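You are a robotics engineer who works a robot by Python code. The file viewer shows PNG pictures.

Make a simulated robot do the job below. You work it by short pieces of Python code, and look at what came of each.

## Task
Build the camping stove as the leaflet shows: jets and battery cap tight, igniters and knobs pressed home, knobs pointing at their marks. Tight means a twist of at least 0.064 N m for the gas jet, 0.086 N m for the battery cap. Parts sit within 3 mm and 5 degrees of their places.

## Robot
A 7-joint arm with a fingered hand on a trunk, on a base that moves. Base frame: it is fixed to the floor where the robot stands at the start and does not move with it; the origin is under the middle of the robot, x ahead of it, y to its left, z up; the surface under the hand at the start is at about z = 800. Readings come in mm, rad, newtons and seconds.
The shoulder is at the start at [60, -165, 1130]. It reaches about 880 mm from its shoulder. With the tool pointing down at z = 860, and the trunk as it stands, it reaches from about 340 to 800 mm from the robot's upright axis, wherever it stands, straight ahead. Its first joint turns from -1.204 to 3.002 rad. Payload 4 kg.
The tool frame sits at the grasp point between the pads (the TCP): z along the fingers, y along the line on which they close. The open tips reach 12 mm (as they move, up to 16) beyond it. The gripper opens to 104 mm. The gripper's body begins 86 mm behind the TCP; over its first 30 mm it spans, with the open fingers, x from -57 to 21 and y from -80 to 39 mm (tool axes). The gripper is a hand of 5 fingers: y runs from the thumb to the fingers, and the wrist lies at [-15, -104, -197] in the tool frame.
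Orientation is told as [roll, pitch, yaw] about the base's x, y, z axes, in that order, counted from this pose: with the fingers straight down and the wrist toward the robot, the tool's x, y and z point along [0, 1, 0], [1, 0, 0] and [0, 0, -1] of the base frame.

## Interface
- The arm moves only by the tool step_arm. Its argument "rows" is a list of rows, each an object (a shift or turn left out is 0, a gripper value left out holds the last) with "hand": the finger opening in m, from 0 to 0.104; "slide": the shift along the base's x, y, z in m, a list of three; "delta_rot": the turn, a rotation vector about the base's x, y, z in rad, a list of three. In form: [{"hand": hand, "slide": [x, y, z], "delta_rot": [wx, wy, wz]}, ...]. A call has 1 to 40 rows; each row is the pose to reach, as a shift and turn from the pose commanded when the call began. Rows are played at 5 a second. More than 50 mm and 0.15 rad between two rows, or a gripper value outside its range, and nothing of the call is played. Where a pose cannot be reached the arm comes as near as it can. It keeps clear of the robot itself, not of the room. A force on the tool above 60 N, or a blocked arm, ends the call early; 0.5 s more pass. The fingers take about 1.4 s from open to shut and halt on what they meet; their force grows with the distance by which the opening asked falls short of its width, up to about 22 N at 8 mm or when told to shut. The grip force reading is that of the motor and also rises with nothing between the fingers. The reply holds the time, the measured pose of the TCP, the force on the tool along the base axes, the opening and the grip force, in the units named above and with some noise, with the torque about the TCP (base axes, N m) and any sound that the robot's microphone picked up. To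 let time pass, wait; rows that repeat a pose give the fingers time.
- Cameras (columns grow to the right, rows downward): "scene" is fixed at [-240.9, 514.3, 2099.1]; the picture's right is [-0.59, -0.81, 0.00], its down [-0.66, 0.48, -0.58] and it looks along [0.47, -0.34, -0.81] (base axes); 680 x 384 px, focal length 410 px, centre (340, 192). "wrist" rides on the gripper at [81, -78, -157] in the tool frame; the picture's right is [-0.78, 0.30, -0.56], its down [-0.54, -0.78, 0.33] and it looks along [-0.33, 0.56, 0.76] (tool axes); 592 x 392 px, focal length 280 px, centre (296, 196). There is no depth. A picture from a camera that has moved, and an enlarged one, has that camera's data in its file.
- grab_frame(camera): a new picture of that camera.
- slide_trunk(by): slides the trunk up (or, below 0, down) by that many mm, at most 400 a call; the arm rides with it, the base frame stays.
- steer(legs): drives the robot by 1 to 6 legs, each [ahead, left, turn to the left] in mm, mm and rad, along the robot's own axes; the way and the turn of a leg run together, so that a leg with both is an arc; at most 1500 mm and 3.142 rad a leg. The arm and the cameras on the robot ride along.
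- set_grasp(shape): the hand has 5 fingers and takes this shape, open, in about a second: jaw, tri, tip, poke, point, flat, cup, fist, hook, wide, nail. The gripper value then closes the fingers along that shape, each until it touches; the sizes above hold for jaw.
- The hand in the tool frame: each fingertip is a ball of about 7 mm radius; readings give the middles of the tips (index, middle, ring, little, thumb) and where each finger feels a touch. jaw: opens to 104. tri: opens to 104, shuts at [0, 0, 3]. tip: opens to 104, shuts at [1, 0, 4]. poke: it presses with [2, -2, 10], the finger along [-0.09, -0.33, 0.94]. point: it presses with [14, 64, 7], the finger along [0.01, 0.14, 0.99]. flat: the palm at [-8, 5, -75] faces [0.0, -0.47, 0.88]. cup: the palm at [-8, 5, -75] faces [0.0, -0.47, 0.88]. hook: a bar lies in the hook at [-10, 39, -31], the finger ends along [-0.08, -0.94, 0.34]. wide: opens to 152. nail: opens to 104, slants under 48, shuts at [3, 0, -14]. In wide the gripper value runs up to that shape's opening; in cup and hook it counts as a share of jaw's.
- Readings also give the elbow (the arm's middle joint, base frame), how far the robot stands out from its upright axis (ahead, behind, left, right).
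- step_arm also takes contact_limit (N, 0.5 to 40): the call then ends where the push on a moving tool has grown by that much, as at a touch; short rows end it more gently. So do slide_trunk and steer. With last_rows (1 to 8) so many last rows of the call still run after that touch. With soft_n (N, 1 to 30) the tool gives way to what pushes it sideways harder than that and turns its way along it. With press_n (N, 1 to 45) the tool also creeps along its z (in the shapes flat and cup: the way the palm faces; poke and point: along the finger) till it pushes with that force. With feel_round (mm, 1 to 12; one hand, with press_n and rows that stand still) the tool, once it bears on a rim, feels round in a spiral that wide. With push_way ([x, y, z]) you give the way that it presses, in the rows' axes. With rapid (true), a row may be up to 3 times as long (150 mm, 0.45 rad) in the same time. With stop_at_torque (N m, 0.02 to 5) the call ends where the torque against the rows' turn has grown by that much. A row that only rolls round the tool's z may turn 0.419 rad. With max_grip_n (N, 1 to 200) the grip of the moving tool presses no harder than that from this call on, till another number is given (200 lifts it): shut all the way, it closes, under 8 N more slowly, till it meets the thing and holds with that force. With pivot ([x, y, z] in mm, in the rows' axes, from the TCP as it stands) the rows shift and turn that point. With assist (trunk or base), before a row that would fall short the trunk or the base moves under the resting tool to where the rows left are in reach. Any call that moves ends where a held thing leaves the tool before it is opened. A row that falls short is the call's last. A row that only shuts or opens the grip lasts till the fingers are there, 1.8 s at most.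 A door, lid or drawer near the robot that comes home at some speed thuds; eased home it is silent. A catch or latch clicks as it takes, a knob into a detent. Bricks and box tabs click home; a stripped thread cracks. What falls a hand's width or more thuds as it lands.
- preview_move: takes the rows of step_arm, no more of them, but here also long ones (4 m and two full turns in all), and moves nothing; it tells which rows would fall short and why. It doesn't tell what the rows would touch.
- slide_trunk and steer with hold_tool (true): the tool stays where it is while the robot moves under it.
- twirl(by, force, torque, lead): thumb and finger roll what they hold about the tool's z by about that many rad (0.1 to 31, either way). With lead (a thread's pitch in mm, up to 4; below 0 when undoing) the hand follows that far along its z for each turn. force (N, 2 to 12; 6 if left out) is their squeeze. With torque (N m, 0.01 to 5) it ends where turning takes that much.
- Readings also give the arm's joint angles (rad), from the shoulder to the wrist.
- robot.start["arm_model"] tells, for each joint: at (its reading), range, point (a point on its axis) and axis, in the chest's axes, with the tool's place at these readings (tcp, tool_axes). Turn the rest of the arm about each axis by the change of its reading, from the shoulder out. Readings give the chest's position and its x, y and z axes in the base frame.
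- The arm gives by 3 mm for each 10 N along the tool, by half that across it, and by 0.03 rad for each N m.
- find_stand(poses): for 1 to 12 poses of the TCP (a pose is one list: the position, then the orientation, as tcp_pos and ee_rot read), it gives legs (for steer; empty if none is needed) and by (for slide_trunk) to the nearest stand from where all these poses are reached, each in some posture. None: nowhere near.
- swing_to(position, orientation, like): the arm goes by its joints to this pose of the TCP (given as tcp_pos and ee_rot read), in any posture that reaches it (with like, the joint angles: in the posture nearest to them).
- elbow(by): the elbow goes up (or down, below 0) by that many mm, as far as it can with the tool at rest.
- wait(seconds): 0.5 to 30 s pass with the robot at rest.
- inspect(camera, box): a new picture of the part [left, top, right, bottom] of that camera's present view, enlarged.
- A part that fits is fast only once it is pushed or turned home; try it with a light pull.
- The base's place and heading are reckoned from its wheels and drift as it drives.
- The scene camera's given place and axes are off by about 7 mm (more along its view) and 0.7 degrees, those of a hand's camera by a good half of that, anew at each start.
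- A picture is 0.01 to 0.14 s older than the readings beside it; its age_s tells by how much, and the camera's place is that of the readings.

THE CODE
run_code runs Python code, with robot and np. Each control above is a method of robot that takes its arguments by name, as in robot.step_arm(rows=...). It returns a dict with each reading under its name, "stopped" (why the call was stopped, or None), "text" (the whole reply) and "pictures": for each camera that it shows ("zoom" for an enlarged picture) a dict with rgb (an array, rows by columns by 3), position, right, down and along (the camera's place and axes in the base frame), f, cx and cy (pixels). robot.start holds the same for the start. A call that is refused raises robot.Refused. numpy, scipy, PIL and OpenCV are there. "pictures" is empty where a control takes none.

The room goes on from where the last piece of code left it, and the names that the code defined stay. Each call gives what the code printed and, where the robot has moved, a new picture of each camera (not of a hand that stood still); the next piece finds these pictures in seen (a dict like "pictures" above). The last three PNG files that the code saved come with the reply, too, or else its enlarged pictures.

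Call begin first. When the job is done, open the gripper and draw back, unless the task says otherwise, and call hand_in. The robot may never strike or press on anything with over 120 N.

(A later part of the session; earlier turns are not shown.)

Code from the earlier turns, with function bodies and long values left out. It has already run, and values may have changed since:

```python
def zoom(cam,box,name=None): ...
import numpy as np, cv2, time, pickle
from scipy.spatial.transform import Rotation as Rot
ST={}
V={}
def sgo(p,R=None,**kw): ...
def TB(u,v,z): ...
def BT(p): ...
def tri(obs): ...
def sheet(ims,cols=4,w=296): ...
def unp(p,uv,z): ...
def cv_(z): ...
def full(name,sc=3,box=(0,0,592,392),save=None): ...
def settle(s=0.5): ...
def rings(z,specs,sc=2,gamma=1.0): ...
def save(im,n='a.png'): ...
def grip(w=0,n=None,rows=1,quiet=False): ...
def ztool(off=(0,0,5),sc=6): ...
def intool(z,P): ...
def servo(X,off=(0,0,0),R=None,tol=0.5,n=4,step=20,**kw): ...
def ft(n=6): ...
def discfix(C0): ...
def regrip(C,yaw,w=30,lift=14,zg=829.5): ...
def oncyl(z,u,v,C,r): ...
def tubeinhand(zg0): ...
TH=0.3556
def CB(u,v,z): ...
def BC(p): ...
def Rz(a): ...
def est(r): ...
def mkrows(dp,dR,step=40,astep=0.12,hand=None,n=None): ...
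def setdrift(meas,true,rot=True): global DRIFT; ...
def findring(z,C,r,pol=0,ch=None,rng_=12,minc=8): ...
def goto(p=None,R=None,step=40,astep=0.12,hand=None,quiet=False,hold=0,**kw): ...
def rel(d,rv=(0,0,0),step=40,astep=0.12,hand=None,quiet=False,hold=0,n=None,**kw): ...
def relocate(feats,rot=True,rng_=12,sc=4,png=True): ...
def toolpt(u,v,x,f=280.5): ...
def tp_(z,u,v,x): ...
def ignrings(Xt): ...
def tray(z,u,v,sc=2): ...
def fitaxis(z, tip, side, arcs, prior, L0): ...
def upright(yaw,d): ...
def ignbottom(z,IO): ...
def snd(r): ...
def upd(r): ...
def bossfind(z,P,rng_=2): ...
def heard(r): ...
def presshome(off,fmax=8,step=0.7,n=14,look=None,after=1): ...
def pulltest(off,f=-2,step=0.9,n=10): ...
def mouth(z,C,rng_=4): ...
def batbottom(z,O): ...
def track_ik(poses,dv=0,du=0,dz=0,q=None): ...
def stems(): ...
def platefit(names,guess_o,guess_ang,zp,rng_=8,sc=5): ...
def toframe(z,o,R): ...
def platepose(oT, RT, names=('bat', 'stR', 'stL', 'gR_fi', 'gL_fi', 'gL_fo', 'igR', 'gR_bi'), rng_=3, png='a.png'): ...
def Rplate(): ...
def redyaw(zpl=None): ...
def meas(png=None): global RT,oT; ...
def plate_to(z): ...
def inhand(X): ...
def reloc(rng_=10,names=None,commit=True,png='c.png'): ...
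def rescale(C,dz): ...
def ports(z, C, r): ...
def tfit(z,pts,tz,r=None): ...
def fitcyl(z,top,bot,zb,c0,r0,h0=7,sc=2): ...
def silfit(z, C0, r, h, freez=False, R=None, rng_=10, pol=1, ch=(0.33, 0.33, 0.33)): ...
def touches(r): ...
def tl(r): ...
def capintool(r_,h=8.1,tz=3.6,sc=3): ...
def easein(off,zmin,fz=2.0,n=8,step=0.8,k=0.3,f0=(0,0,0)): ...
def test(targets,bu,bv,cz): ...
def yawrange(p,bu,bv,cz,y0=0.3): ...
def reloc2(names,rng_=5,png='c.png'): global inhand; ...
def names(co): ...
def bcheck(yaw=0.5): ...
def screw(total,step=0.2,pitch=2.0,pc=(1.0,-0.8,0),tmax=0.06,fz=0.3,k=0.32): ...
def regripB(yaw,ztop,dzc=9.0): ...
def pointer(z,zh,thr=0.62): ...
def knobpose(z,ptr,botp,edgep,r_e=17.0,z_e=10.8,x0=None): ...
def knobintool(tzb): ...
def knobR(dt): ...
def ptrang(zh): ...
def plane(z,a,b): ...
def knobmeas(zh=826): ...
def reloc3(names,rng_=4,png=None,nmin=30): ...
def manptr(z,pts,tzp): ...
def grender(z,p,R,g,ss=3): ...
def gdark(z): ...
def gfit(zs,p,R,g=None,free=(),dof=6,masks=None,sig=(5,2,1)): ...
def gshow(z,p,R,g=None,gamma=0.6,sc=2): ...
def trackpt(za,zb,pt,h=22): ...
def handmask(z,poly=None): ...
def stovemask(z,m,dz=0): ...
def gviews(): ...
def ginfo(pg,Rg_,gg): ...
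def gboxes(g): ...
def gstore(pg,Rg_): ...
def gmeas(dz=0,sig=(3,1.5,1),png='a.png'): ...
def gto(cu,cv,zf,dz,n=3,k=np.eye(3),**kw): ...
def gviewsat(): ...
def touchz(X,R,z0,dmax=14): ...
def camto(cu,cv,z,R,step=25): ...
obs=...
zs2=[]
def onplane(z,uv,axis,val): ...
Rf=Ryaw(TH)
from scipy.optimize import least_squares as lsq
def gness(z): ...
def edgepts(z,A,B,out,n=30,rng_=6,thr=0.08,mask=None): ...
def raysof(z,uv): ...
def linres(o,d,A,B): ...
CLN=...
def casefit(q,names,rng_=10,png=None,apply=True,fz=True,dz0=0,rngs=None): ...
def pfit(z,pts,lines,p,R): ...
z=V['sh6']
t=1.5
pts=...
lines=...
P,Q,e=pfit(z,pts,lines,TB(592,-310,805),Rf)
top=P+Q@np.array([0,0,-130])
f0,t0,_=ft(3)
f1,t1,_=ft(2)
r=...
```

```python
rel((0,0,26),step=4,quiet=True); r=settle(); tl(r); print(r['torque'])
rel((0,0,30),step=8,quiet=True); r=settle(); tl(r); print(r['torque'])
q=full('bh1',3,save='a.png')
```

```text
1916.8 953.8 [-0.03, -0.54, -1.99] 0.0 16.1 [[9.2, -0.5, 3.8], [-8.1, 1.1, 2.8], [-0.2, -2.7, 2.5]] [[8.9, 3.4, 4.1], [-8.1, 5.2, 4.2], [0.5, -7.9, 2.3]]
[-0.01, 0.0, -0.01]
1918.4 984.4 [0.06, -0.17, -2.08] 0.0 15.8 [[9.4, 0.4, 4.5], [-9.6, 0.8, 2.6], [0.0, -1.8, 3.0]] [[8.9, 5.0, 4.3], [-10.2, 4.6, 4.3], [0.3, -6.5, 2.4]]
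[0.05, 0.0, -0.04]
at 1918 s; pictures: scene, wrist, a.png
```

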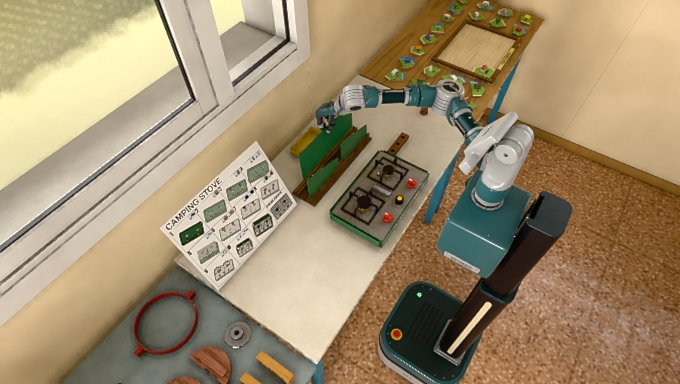

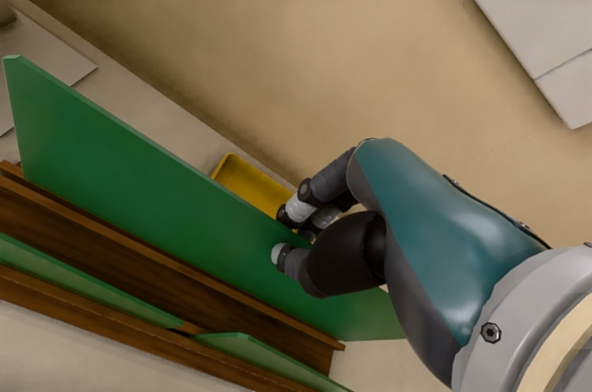

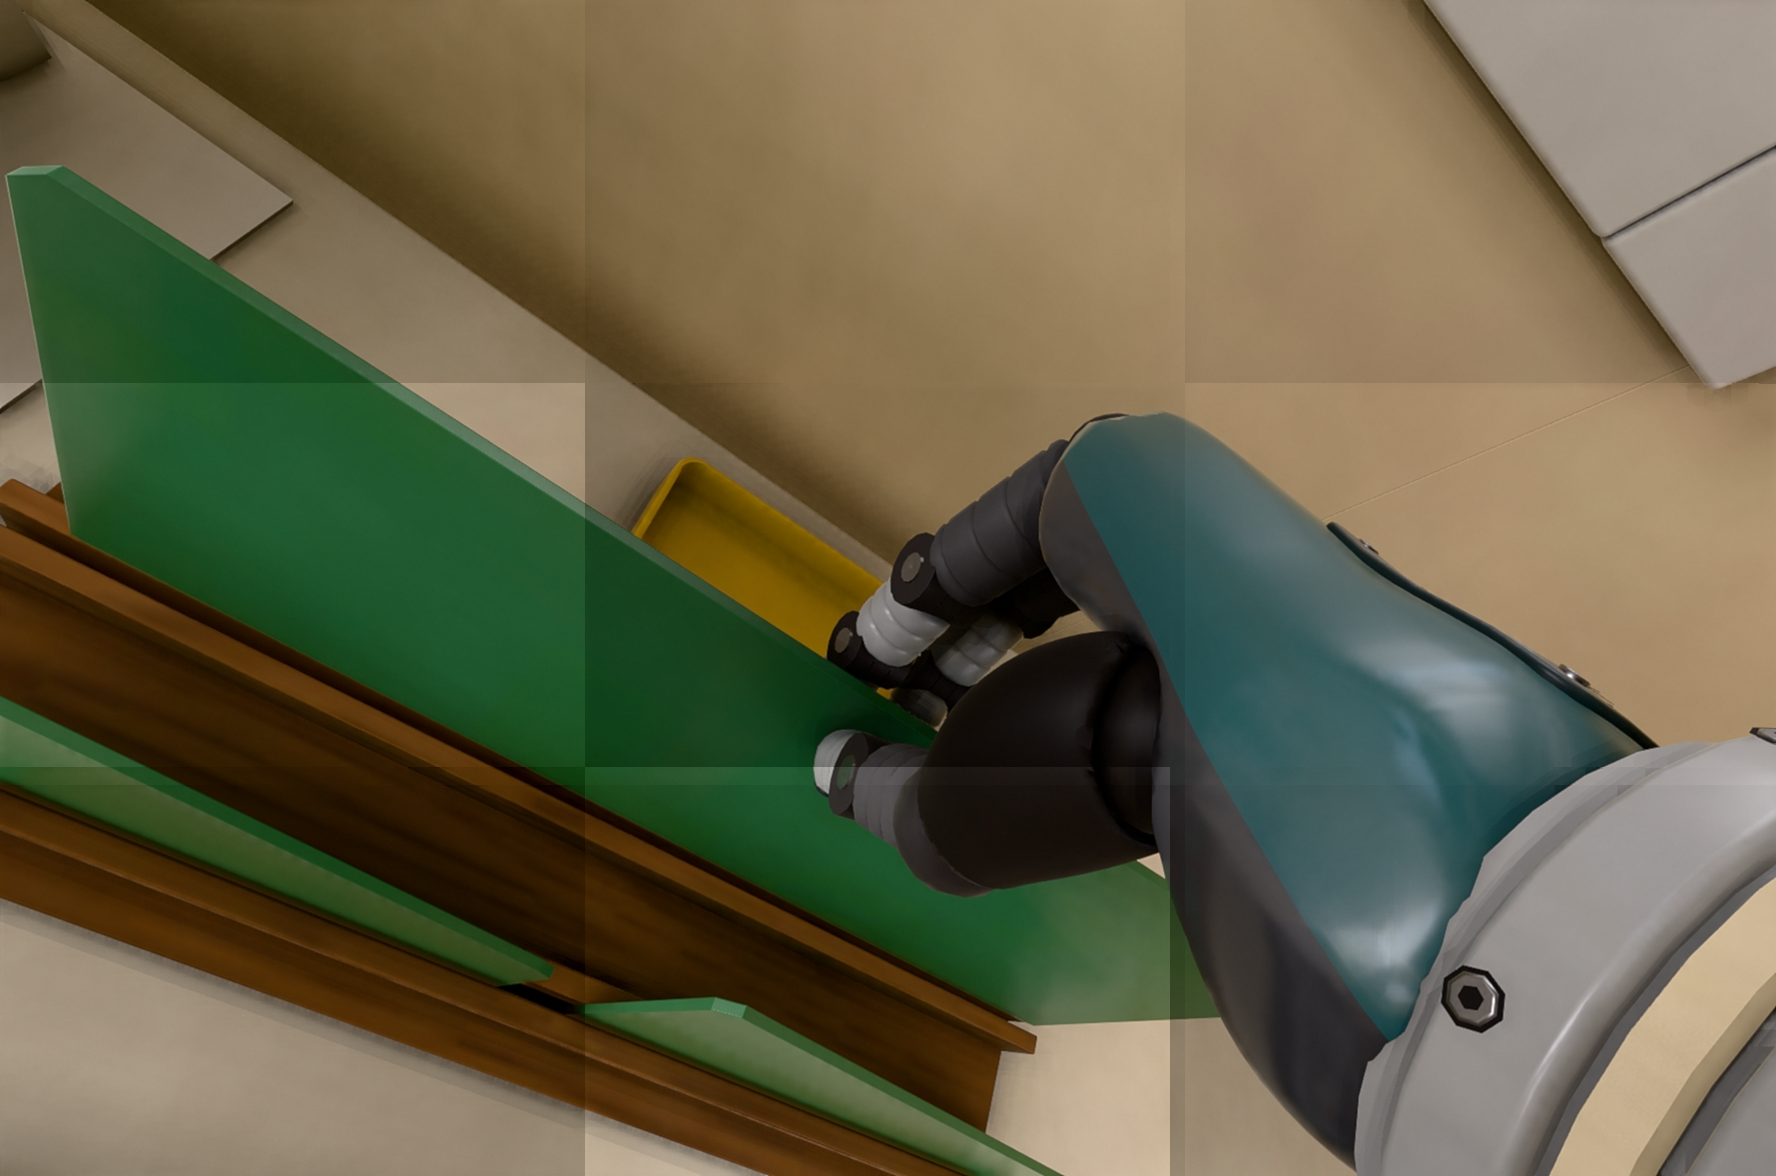

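```python
def fastcam():
    q=zoom('wrist',[0,0,592,392]); q['r']=ST['r']; return cv_(q)
SH={}
def shlines(kind):
    t=1.5
    if kind=='B': return {'bot':((168,-t,0),(-168,-t,0),(0,0,1)),'endP':((170,-t,-2),(170,-t,-122),(1,0,0)),'endM':((-170,-t,-2),(-170,-t,-122),(-1,0,0)),'top':((162,t,-130),(-162,t,-130),(0,0,-1))}
    return {'bot':((93,-t,0),(-93,-t,0),(0,0,1)),'endP':((95,-t,-2),(95,-t,-122),(1,0,0)),'endM':((-95,-t,-2),(-95,-t,-66),(-1,0,0)),'top':((89,t,-130),(-89,t,-75),(0,0,-1))}
def shfit(qs,kind=None,rngs=(6,3,2),png=None,use=None,quiet=False,prior=0.01):
    kind=kind or SH['kind']; L=SH.get('L') or shlines(kind); qs=qs if isinstance(qs,list) else [qs]
    p0=ST['p']+ST['R']@SH['o']; R0_=ST['R']@SH['R']; y=np.zeros(6); piv=np.array([0,0,-110.])
    def un(y):
        Q=Rot.from_rotvec(y[3:]/110).as_matrix()@R0_; return p0+R0_@piv+y[:3]-Q@piv,Q
    for rr in rngs:
        ob=[]; P,Q=un(y)
        for q_ in qs:
            m=handmask(q_)>0
            for nm,(a,b,o) in L.items():
                if use and nm not in use: continue
                uv=edgepts(q_,P+Q@np.array(a,float),P+Q@np.array(b,float),Q@np.array(o,float),50,rr,mask=m)
                if len(uv): ob.append((nm,q_,uv,*raysof(q_,uv)))
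        def res(yy):
            P,Q=un(yy); return np.r_[np.concatenate([linres(o,d,P+Q@np.array(L[nm][0],float),P+Q@np.array(L[nm][1],float)) for nm,_,uv,o,d in ob]),yy*prior]
        y=lsq(res,y,loss='cauchy',f_scale=0.25).x
    P,Q=un(y); SH['o']=ST['R'].T@(P-ST['p']); SH['R']=ST['R'].T@Q
    if not quiet: print('shield tool',SH['o'].round(2),'deg',np.degrees(Rot.from_matrix(SH['R']).as_rotvec()).round(2),[(nm,len(uv),round(float(np.median(np.abs(linres(o,d,P+Q@np.array(L[nm][0],float),P+Q@np.array(L[nm][1],float))))),2)) for nm,_,uv,o,d in ob])
    if png:
        ims=[]
        for q_ in qs:
            im=q_['rgb'].copy()
            for nm,qq,uv,o,d in ob:
                if qq is q_:
                    for p in uv: cv2.circle(im,(int(round(p[0])),int(round(p[1]))),2,(255,0,0),-1)
            ims.append(im)
        save(ims[0] if len(ims)==1 else sheet(ims,2,592),png)
    return P,Q
z=V['bh1']; t=1.5
pts=[((170,-t,-124),(6,177)),((164,-t,-130),(55,175)),((164,t,-130),(64,165)),((170,-t,0),(69,533)),((-170,-t,0),(1030,1025))]
lines=[(((-170,-t,0),(-170,-t,-124)),[(1215,1017)]),(((164,t,-130),(-164,t,-130)),[(632,532),(826,655),(1137,860)])]
P,Q,e=pfit(z,pts,lines,ST['p']+ST['R']@np.array([0,0,115.]),ST['R']); print(e)
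SH.update(kind='B',o=ST['R'].T@(P-ST['p']),R=ST['R'].T@Q); print(SH['o'],np.degrees(Rot.from_matrix(SH['R']).as_rotvec()))
shfit(z,png='a.png')
for i in range(8):
    r=settle(1.5); q=full('tmp',1); shfit(q,rngs=(8,4)); print('   ',r['time'],r['fingertips'][0],r['fingertips'][1],r['fingertips'][4])
```

```text
[-0.45  0.35  0.14 -0.4  -0.3  -0.36 -0.12  0.34  0.22  0.93 -0.11  0.06 -0.39  0.16 -0.33  0.34 -0.11  0.44 -0.01]
[  2.28 -10.3  113.66] [ 4.7   1.87 -0.01]
shield tool [  2.74  -9.8  114.29] deg [4.43 1.96 0.01] [('bot', 50, 0.08), ('endP', 45, 0.06), ('endM', 17, 0.1), ('top', 24, 0.09)]
shield tool [  6.15  -9.17 119.55] deg [5.03 0.89 0.91] [('bot', 48, 0.41), ('endP', 35, 0.08), ('endM', 34, 0.06), ('top', 23, 0.21)]
    1919.9 [8.9, 5.0, 4.3] [-10.2, 4.6, 4.3] [0.3, -6.5, 2.4]
shield tool [  6.31  -9.16 119.83] deg [5.04 0.94 0.93] [('bot', 48, 0.38), ('endP', 36, 0.07), ('endM', 34, 0.04), ('top', 23, 0.2)]
    1921.4 [8.9, 5.0, 4.3] [-10.2, 4.6, 4.3] [0.3, -6.5, 2.4]
shield tool [  1.23  -7.95 116.08] deg [3.91 0.09 0.99] [('bot', 49, 0.17), ('endP', 43, 0.17), ('endM', 32, 0.07), ('top', 24, 0.05)]
    1922.9 [8.3, 5.2, 4.1] [-9.4, 5.0, 3.1] [-0.4, -7.4, 2.1]
shield tool [  3.76  -8.4  115.31] deg [ 3.98  0.99 -0.33] [('bot', 46, 0.1), ('endP', 32, 0.19), ('endM', 32, 0.29), ('top', 23, 0.07)]
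    1924.4 [8.3, 5.2, 4.1] [-7.5, 5.4, 3.6] [-0.4, -7.4, 2.1]
shield tool [  0.87  -8.55 116.28] deg [ 4.13 -0.22  1.22] [('bot', 50, 0.25), ('endP', 44, 0.17), ('endM', 32, 0.1), ('top', 23, 0.1)]
    1925.9 [8.3, 5.2, 4.1] [-8.1, 4.7, 3.4] [-0.4, -7.4, 2.1]
shield tool [  1.3   -8.5  116.49] deg [ 4.16 -0.14  1.22] [('bot', 50, 0.25), ('endP', 45, 0.18), ('endM', 33, 0.07), ('top', 23, 0.1)]
    1927.4 [8.3, 5.2, 4.1] [-8.1, 4.7, 3.4] [-0.4, -7.4, 2.1]
shield tool [  1.36  -8.5  116.65] deg [ 4.21 -0.2   1.25] [('bot', 50, 0.26), ('endP', 45, 0.19), ('endM', 32, 0.06), ('top', 23, 0.09)]
    1928.9 [8.3, 5.2, 4.1] [-8.1, 4.7, 3.4] [-0.4, -7.4, 2.1]
shield tool [  0.18  -8.1  115.6 ] deg [3.71 0.   0.7 ] [('bot', 48, 0.17), ('endP', 44, 0.19), ('endM', 31, 0.18), ('top', 23, 0.08)]
    1930.4 [8.3, 5.2, 4.1] [-9.6, 5.3, 3.4] [-0.4, -7.4, 2.1]
at 1930 s; pictures: scene, wrist, a.png
```

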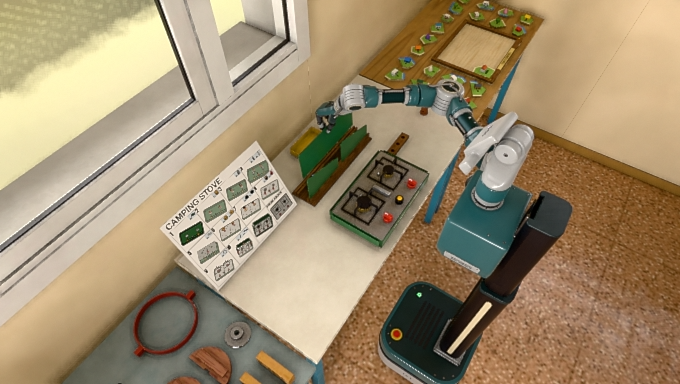

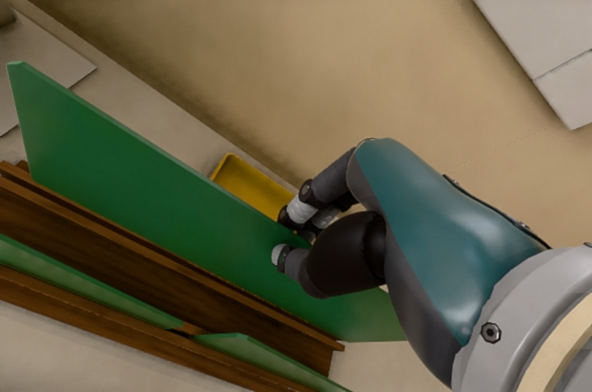

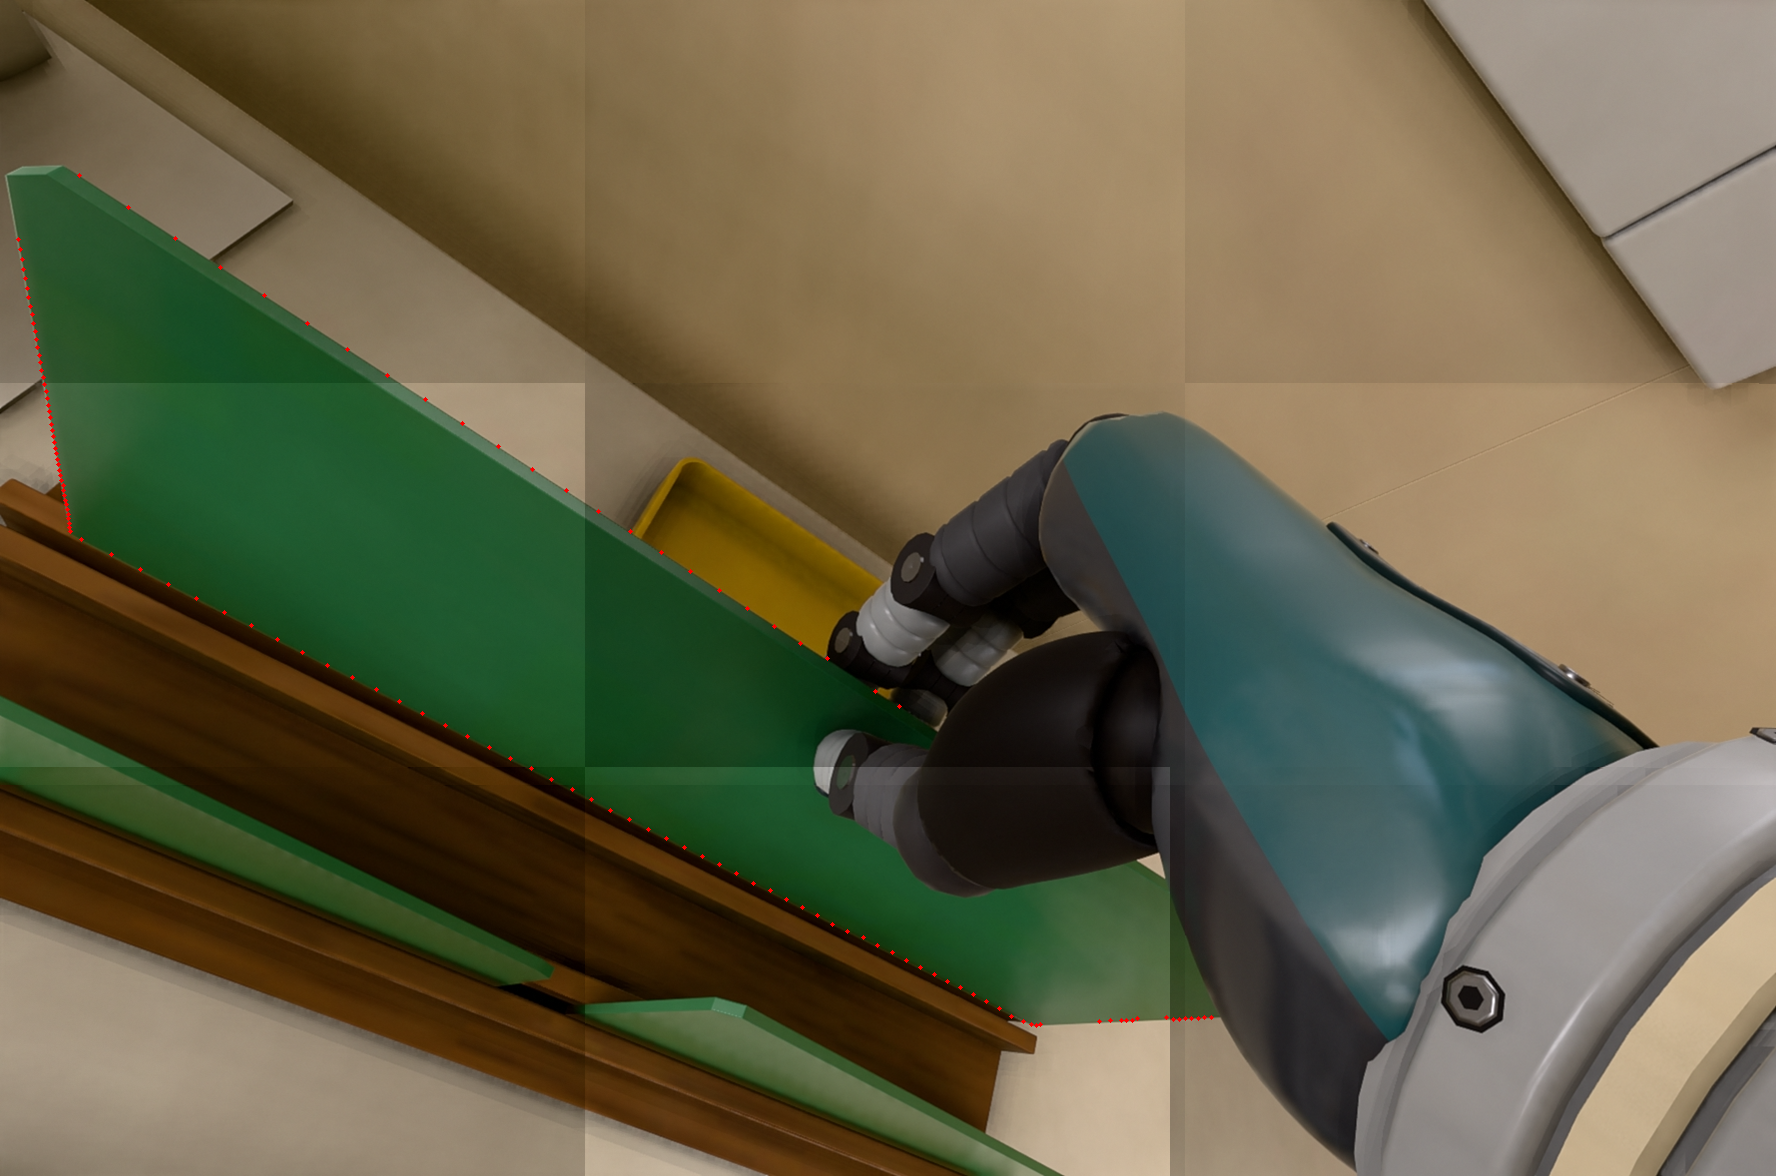

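```python
goto(np.r_[ST['p'][:2],1078],step=14,quiet=True)
sgo(CB(100,0,1078),Rf,step=16,quiet=True); r=settle(); tl(r)
Rt=Rf@Rot.from_rotvec(np.radians([-4,-0.5,-0.5])).as_matrix()
servo(CB(90,0,890),SH['o'],Rt,n=1,step=10,contact_limit=3)
r=settle(); tl(r); q=full('bh2',3); shfit(q,png='a.png',rngs=(8,4,2))
```

```text
1935.4 1077.1 [0.01, -0.03, -2.25] 0.0 16.3 [[7.7, 0.0, 3.9], [-9.5, 0.1, 3.2], [-1.6, -3.1, 3.0]] [[8.3, 5.2, 4.1], [-8.6, 4.5, 3.9], [-1.0, -7.4, 1.8]]
servo 0 err [ 0.47 -0.54 -0.81] rot [-3.74 -1.99  8.89] mrad
1939.7 1006.7 [0.09, -0.2, -2.09] 0.0 16.4 [[7.8, 0.0, 3.9], [-8.9, -0.3, 3.5], [0.3, -3.1, 3.8]] [[7.3, 4.4, 4.2], [-8.6, 4.5, 3.9], [0.2, -7.9, 1.9]]
shield tool [ -0.47  -9.6  114.69] deg [ 4.42 -0.45 -1.87] [('bot', 26, 0.11), ('endP', 35, 0.11), ('endM', 30, 0.08), ('top', 11, 0.08)]
at 1940 s; pictures: scene, wrist, a.png
```

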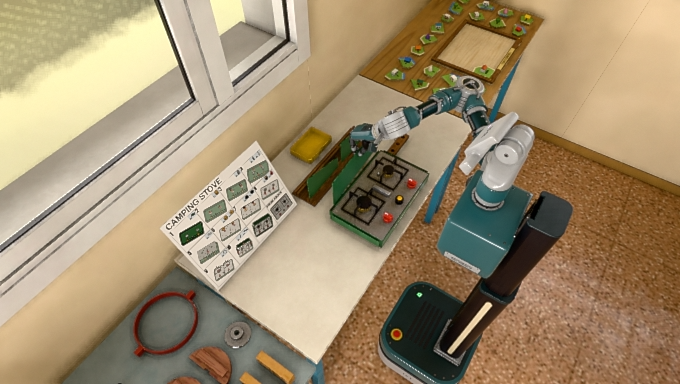

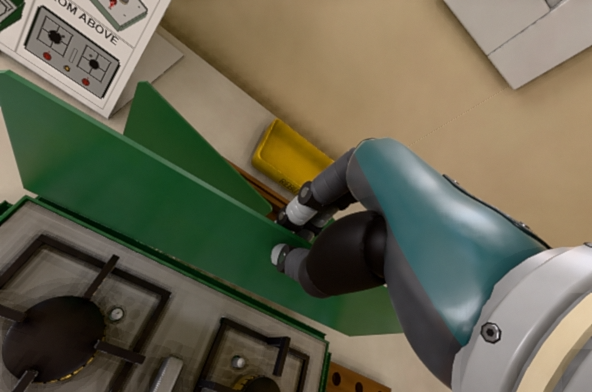

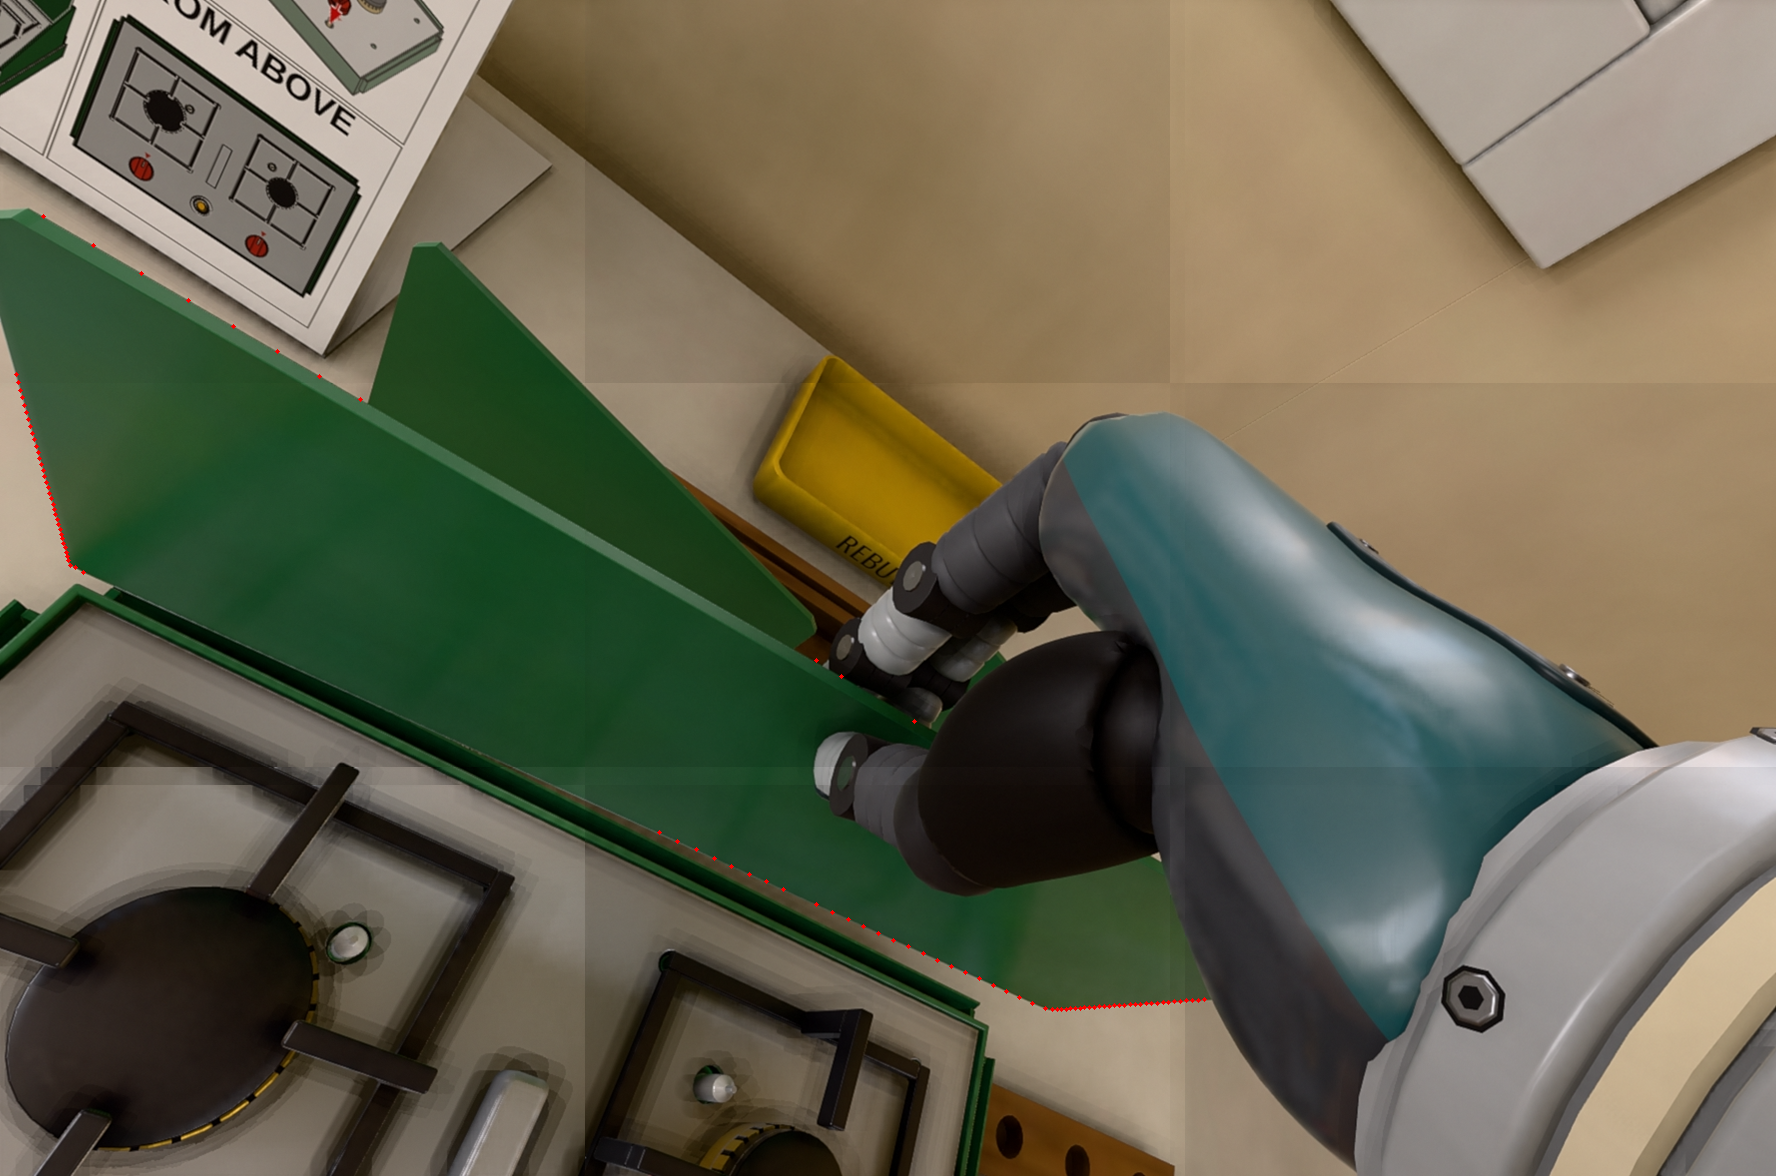

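```python
r=grip(0,200); 
for i in range(8):
    r=settle(1.0); q=full('tmp',2); shfit(q,rngs=(8,4,2)); print('   ',r['time'],r['gripper_force'],r['fingertips'][0],r['fingertips'][1],r['fingertips'][4])
```

```text
t 1940.4 p [ 494.1 -100.1 1006.7] e [-0.01 -0.07  0.36] raw [485.1, -89.1, 1008.2] F [-0.15, 0.06, -1.74] T [-0.01, 0.01, 0.0] w 0.0 g 21.8 stop: None
    | touch: [[5.4, 1.7, 2.1], [-5.6, 0.8, 2.2], -, -, [1.4, -2.6, 3.2]]
    | stops so far: 1, the hardest at 63 N
    tips [5.4, 4.3, 4.0] [1.1, -7.6, 3.0]
shield tool [ 19.76 -23.36 105.08] deg [ 8.02 11.1  -3.  ] [('bot', 44, 0.03), ('top', 3, 0.1)]
    1941.4 21.9 [12.3, 4.0, 3.9] [-11.8, 2.3, 2.6] [3.1, -7.6, 3.2]
shield tool [ 10.84 -23.72 103.5 ] deg [ 8.43  7.81 -2.03] [('bot', 6, 0.03), ('endM', 1, 0.0)]
    1942.4 22.1 [11.2, 3.3, 3.4] [-8.6, 5.8, 3.5] [1.1, -7.1, 2.8]
Traceback (most recent call last):
  File "code292", line 3, in <module>
    r=settle(1.0); q=full('tmp',2); shfit(q,rngs=(8,4,2)); print('   ',r['time'],r['gripper_force'],r['fingertips'][0],r['fingertips'][1],r['fingertips'][4])
                                    ~~~~~^^^^^^^^^^^^^^^^
  File "code290", line 23, in shfit
    y=lsq(res,y,loss='cauchy',f_scale=0.25).x
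      ~~~^^^^^^^^^^^^^^^^^^^^^^^^^^^^^^^^^^
  File "code290", line 22, in res
    P,Q=un(yy); return np.r_[np.concatenate([linres(o,d,P+Q@np.array(L[nm][0],float),P+Q@np.array(L[nm][1],float)) for nm,_,uv,o,d in ob]),yy*prior]
                             ~~~~~~~~~~~~~~^^^^^^^^^^^^^^^^^^^^^^^^^^^^^^^^^^^^^^^^^^^^^^^^^^^^^^^^^^^^^^^^^^^^^^^^^^^^^^^^^^^^^^^^^^^^^^^
ValueError: need at least one array to concatenate
at 1943 s; pictures: scene, wrist, 4133_zoom.png, 4134_zoom.png, 4135_zoom.png
```

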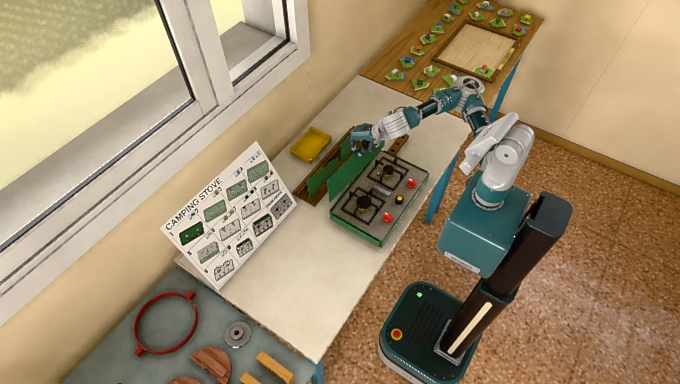

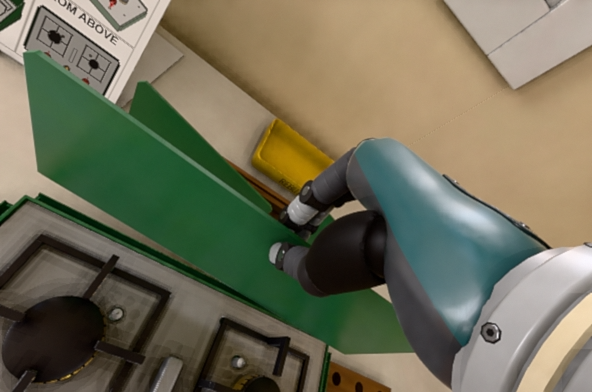

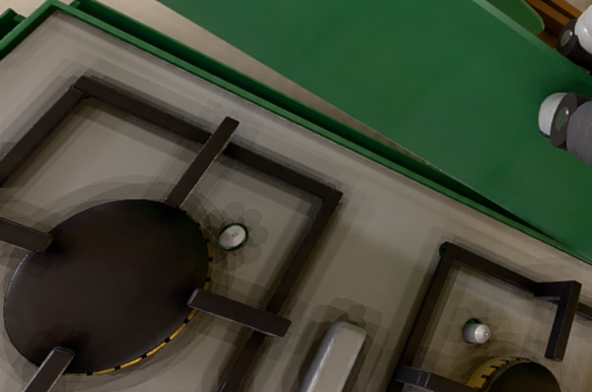

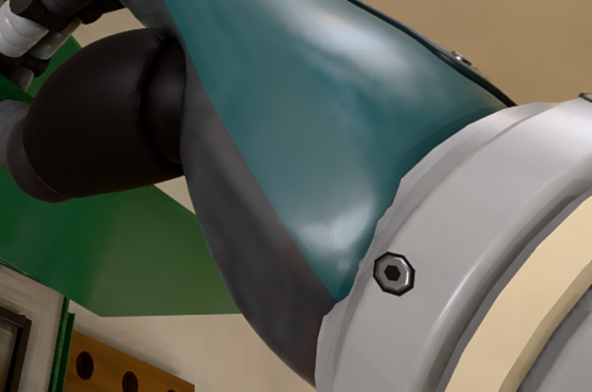

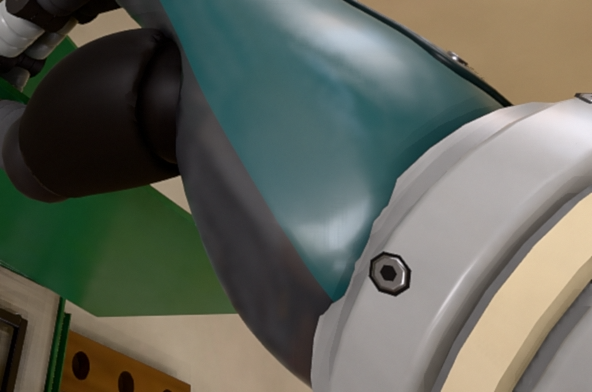

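```python
r=grip(0,9); 
for i in range(3):
    r=settle(0.7); print('   ',r['time'],r['gripper_force'],r['mean force'],r['fingertips'][0],r['fingertips'][1],r['fingertips'][4])
q=full('bh3',3,save='a.png')
```

```text
t 1944.1 p [ 494.5 -100.9 1006.7] e [-0.01 -0.07  0.35] raw [485.1, -89.1, 1008.2] F [0.29, -0.21, -1.85] T [0.01, 0.01, 0.0] w 0.0 g 10.1 stop: None
    | touch: [[8.4, -1.5, 4.2], [-9.9, 0.1, 4.5], -, -, [0.7, -3.2, 3.2]]
    | stops so far: 1, the hardest at 63 N
    tips [8.7, 4.8, 3.3] [0.5, -8.6, 2.9]
    1944.8 9.3 [-0.25, 0.03, -2.1] [8.7, 4.8, 3.3] [-9.0, 5.9, 4.1] [-0.4, -8.0, 3.4]
    1945.5 9.7 [-0.13, -0.4, -1.87] [8.7, 4.8, 3.3] [-9.0, 5.9, 4.1] [-0.5, -9.5, 3.4]
    1946.2 9.2 [0.3, 0.3, -1.81] [8.7, 4.8, 3.3] [-9.0, 5.9, 4.1] [-0.5, -9.5, 3.4]
at 1946 s; pictures: scene, wrist, a.png
```

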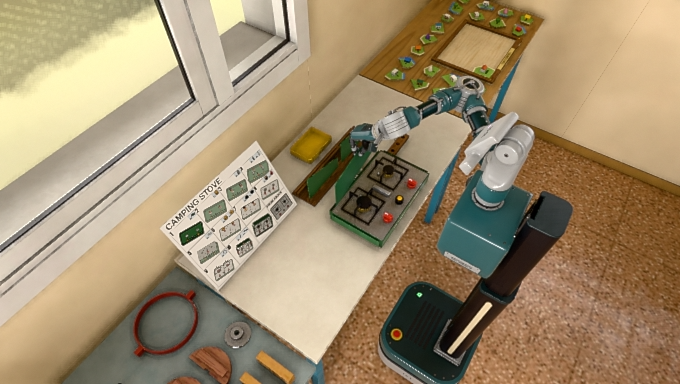

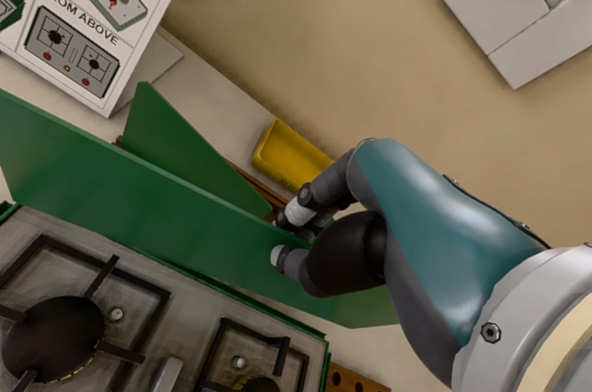

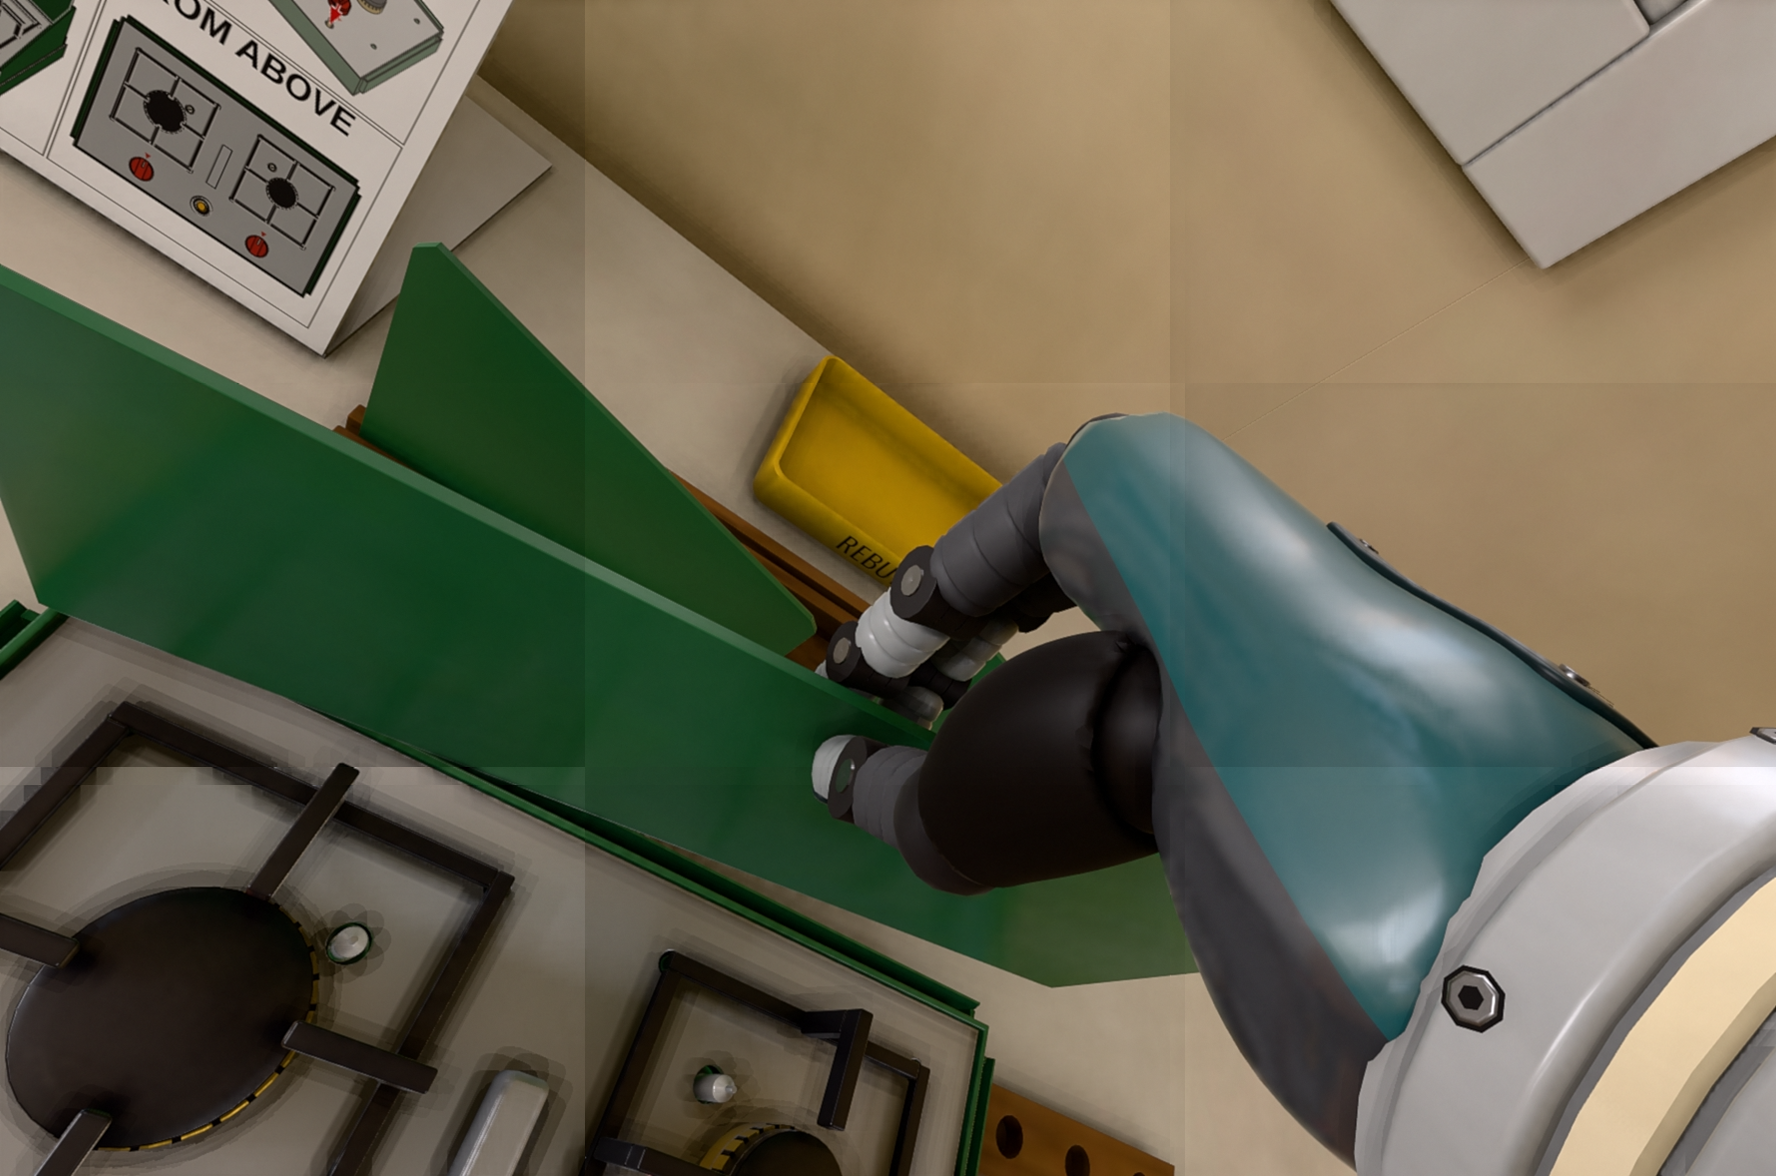

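```python
z=V['bh3']
pts=[((170,-t,0),(39,602)),((-170,-t,0),(1053,987))]
lines=[(((170,-t,0),(170,-t,-124)),[(0,497)]),(((-170,-t,0),(-170,-t,-124)),[(1197,973)]),(((164,t,-130),(-164,t,-130)),[(0,264),(333,428),(815,672)])]
P,Q,e=pfit(z,pts,lines,ST['p']+ST['R']@np.array([0,-8,115.]),ST['R']); print(e)
SH.update(o=ST['R'].T@(P-ST['p']),R=ST['R'].T@Q); print(SH['o'],np.degrees(Rot.from_matrix(SH['R']).as_rotvec()))
shfit(z,rngs=(3,2))
for i in range(8):
    r=settle(1.0); q=full('tmp',2); shfit(q,rngs=(6,3,2),prior=0.03); print('   ',r['time'],r['gripper_force'],r['fingertips'][0],r['fingertips'][1],r['fingertips'][4])
save(q['rgb'],'a.png')
```

```text
[ 0.24  0.24  0.13 -0.18  0.01 -0.13 -0.4   0.27 -0.15  0.18 -0.34]
[ -0.45 -10.48 114.11] [ 4.28 -0.77 -5.01]
shield tool [  0.58 -10.65 116.15] deg [ 4.8  -1.34 -4.82] [('bot', 30, 0.04), ('endP', 15, 0.15), ('endM', 25, 0.05), ('top', 10, 0.05)]
shield tool [  3.44 -10.42 116.45] deg [ 4.69 -0.42 -5.3 ] [('bot', 30, 0.03), ('endP', 5, 0.04), ('endM', 26, 0.05), ('top', 11, 0.1)]
    1947.2 9.4 [8.7, 4.8, 3.3] [-8.3, 5.7, 4.4] [-0.5, -9.5, 3.4]
shield tool [  5.59 -10.9  115.79] deg [ 4.43  0.   -3.39] [('bot', 27, 0.05), ('endM', 1, 0.0), ('top', 11, 0.02)]
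    1948.2 8.5 [8.7, 4.8, 3.3] [-8.9, 5.6, 3.8] [0.3, -9.6, 2.6]
shield tool [  1.78 -10.62 116.19] deg [ 4.78 -0.88 -3.46] [('bot', 27, 0.03), ('endP', 20, 0.19), ('endM', 28, 0.05), ('top', 10, 0.06)]
    1949.2 9.4 [8.7, 4.8, 3.3] [-8.9, 5.6, 3.8] [0.3, -9.6, 2.6]
shield tool [  1.79 -10.58 116.28] deg [ 4.77 -0.83 -3.45] [('bot', 28, 0.05), ('endP', 20, 0.2), ('endM', 29, 0.06), ('top', 10, 0.05)]
    1950.2 8.7 [8.7, 4.8, 3.3] [-8.9, 5.6, 3.8] [0.3, -9.6, 2.6]
shield tool [  1.66 -10.58 116.26] deg [ 4.75 -0.74 -3.47] [('bot', 28, 0.05), ('endP', 20, 0.17), ('endM', 27, 0.07), ('top', 10, 0.05)]
    1951.2 9.1 [8.7, 4.8, 3.3] [-8.9, 5.6, 3.8] [0.3, -9.6, 2.6]
shield tool [  1.79 -10.65 116.29] deg [ 4.87 -1.08 -3.9 ] [('bot', 29, 0.03), ('endP', 16, 0.18), ('endM', 29, 0.03), ('top', 12, 0.06)]
    1952.2 9.0 [8.7, 4.8, 3.3] [-8.9, 5.6, 3.8] [0.2, -8.9, 3.3]
shield tool [  1.71 -10.68 116.27] deg [ 4.86 -1.   -3.81] [('bot', 28, 0.03), ('endP', 17, 0.24), ('endM', 28, 0.05), ('top', 11, 0.06)]
    1953.2 8.9 [8.7, 4.8, 3.3] [-8.9, 5.6, 3.8] [0.2, -8.9, 3.3]
shield tool [  1.66 -10.71 116.27] deg [ 4.87 -0.99 -3.83] [('bot', 28, 0.03), ('endP', 17, 0.23), ('endM', 29, 0.04), ('top', 10, 0.06)]
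    1954.2 9.2 [8.7, 4.8, 3.3] [-8.9, 5.6, 3.8] [0.2, -8.9, 3.3]
at 1954 s; pictures: scene, wrist, a.png
```

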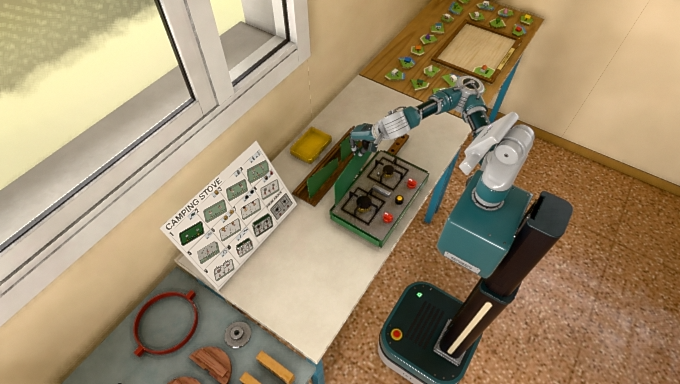

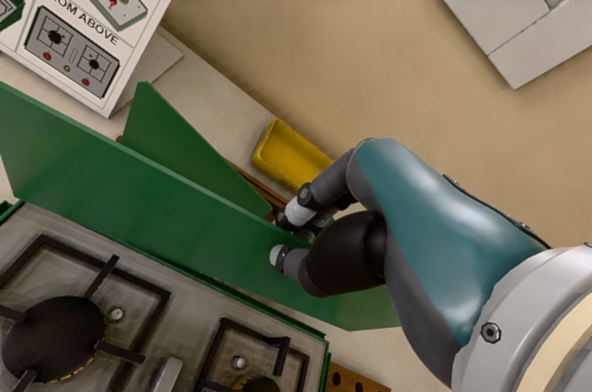

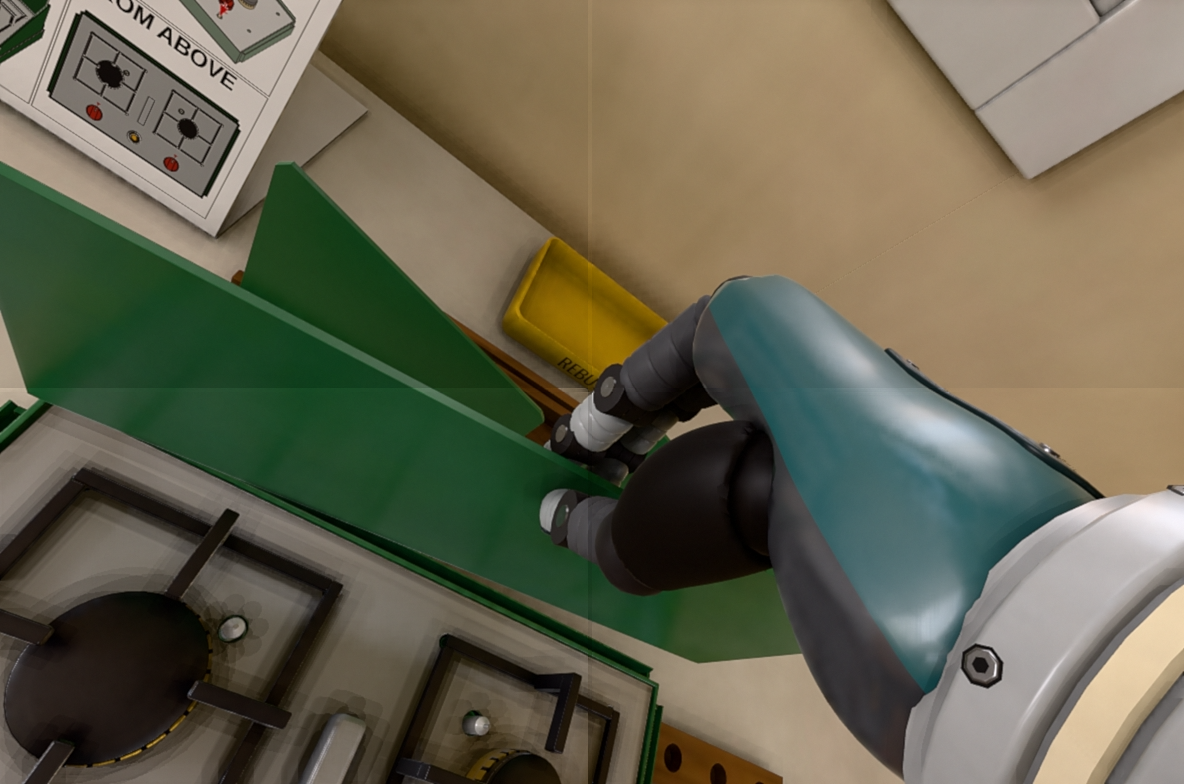

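```python
X,res=tri([(zs2[0],519/2,346/2),(zs2[2],521/2,481/2)]); X0,_=tri([(z_,u/2,v/2) for z_,(u,v) in zip(zs2,obs['rim_o'])]); print('plate corner rel rim',BC(X)-BC(X0),res)
CLN.update({'pb':((82.3,-172,846.5),(82.3,172,846.5),(-1,0,0)),'pl':((-125,176.3,846.5),(78,176.3,846.5),(0,-1,0)),'pr':((-125,-176.3,846.5),(78,-176.3,846.5),(0,1,0))})
def Wc(P,y):
    c0=np.array([-24,0,0.]); P=Rz(y[2]/200)@(np.array(P,float)-c0)+c0+[y[0],y[1],-y[3]]; return CB(*P)
for nm in ('sh1','sh2','sh3'):
    q=V[nm]; y=casefit(q,['back','left','right'],6,apply=False,dz0=3)
    for k in ('pb','pl','pr'):
        a,b,o=CLN[k]; A,B=Wc(a,y),Wc(b,y); uv=edgepts(q,A,B,Wc(np.add(a,o),y)-A,60,2.5,mask=handmask(q)>0)
        if len(uv)<5: continue
        Pp=np.array([Rz(-y[2]/200)@(BC(p)-[y[0]-24,y[1],-y[3]])+[-24,0,0] for p in unp(q,uv,846.5-y[3])]); ax=0 if k=='pb' else 1
        print('   ',nm,k,len(uv),np.polyfit(Pp[:,1-ax],Pp[:,ax],1).round(4),np.median(Pp[:,ax]).round(2),BC(np.array(q['position'])).round(0))
```

```text
plate corner rel rim [-3.05 -4.47 -1.94] [0.2 0.2]
casefit du,dv [-0.03  0.01] yaw mrad -0.1 dz 3.74 [('back', 60, 0.04), ('left', 52, 0.06), ('right', 22, 0.18)]
    sh1 pb 46 [-0.   83.63] 83.61 [ -35.  161. 1194.]
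    sh1 pl 51 [  0.   175.79] 175.82 [ -35.  161. 1194.]
    sh1 pr 17 [   0.   -178.47] -178.3 [ -35.  161. 1194.]
casefit du,dv [3.87 0.27] yaw mrad 1.1 dz 1.8 [('back', 47, 0.09), ('right', 19, 0.17)]
    sh2 pb 54 [ 0.   83.47] 83.46 [  16.   19. 1170.]
    sh2 pr 20 [   0.   -177.88] -177.88 [  16.   19. 1170.]
casefit du,dv [-0.    0.31] yaw mrad 0.8 dz 2.9 [('right', 32, 0.03)]
    sh3 pr 33 [   0.   -176.62] -176.42 [  21. -196. 1169.]
at 1954 s; pictures: none, as the robot has not moved
```

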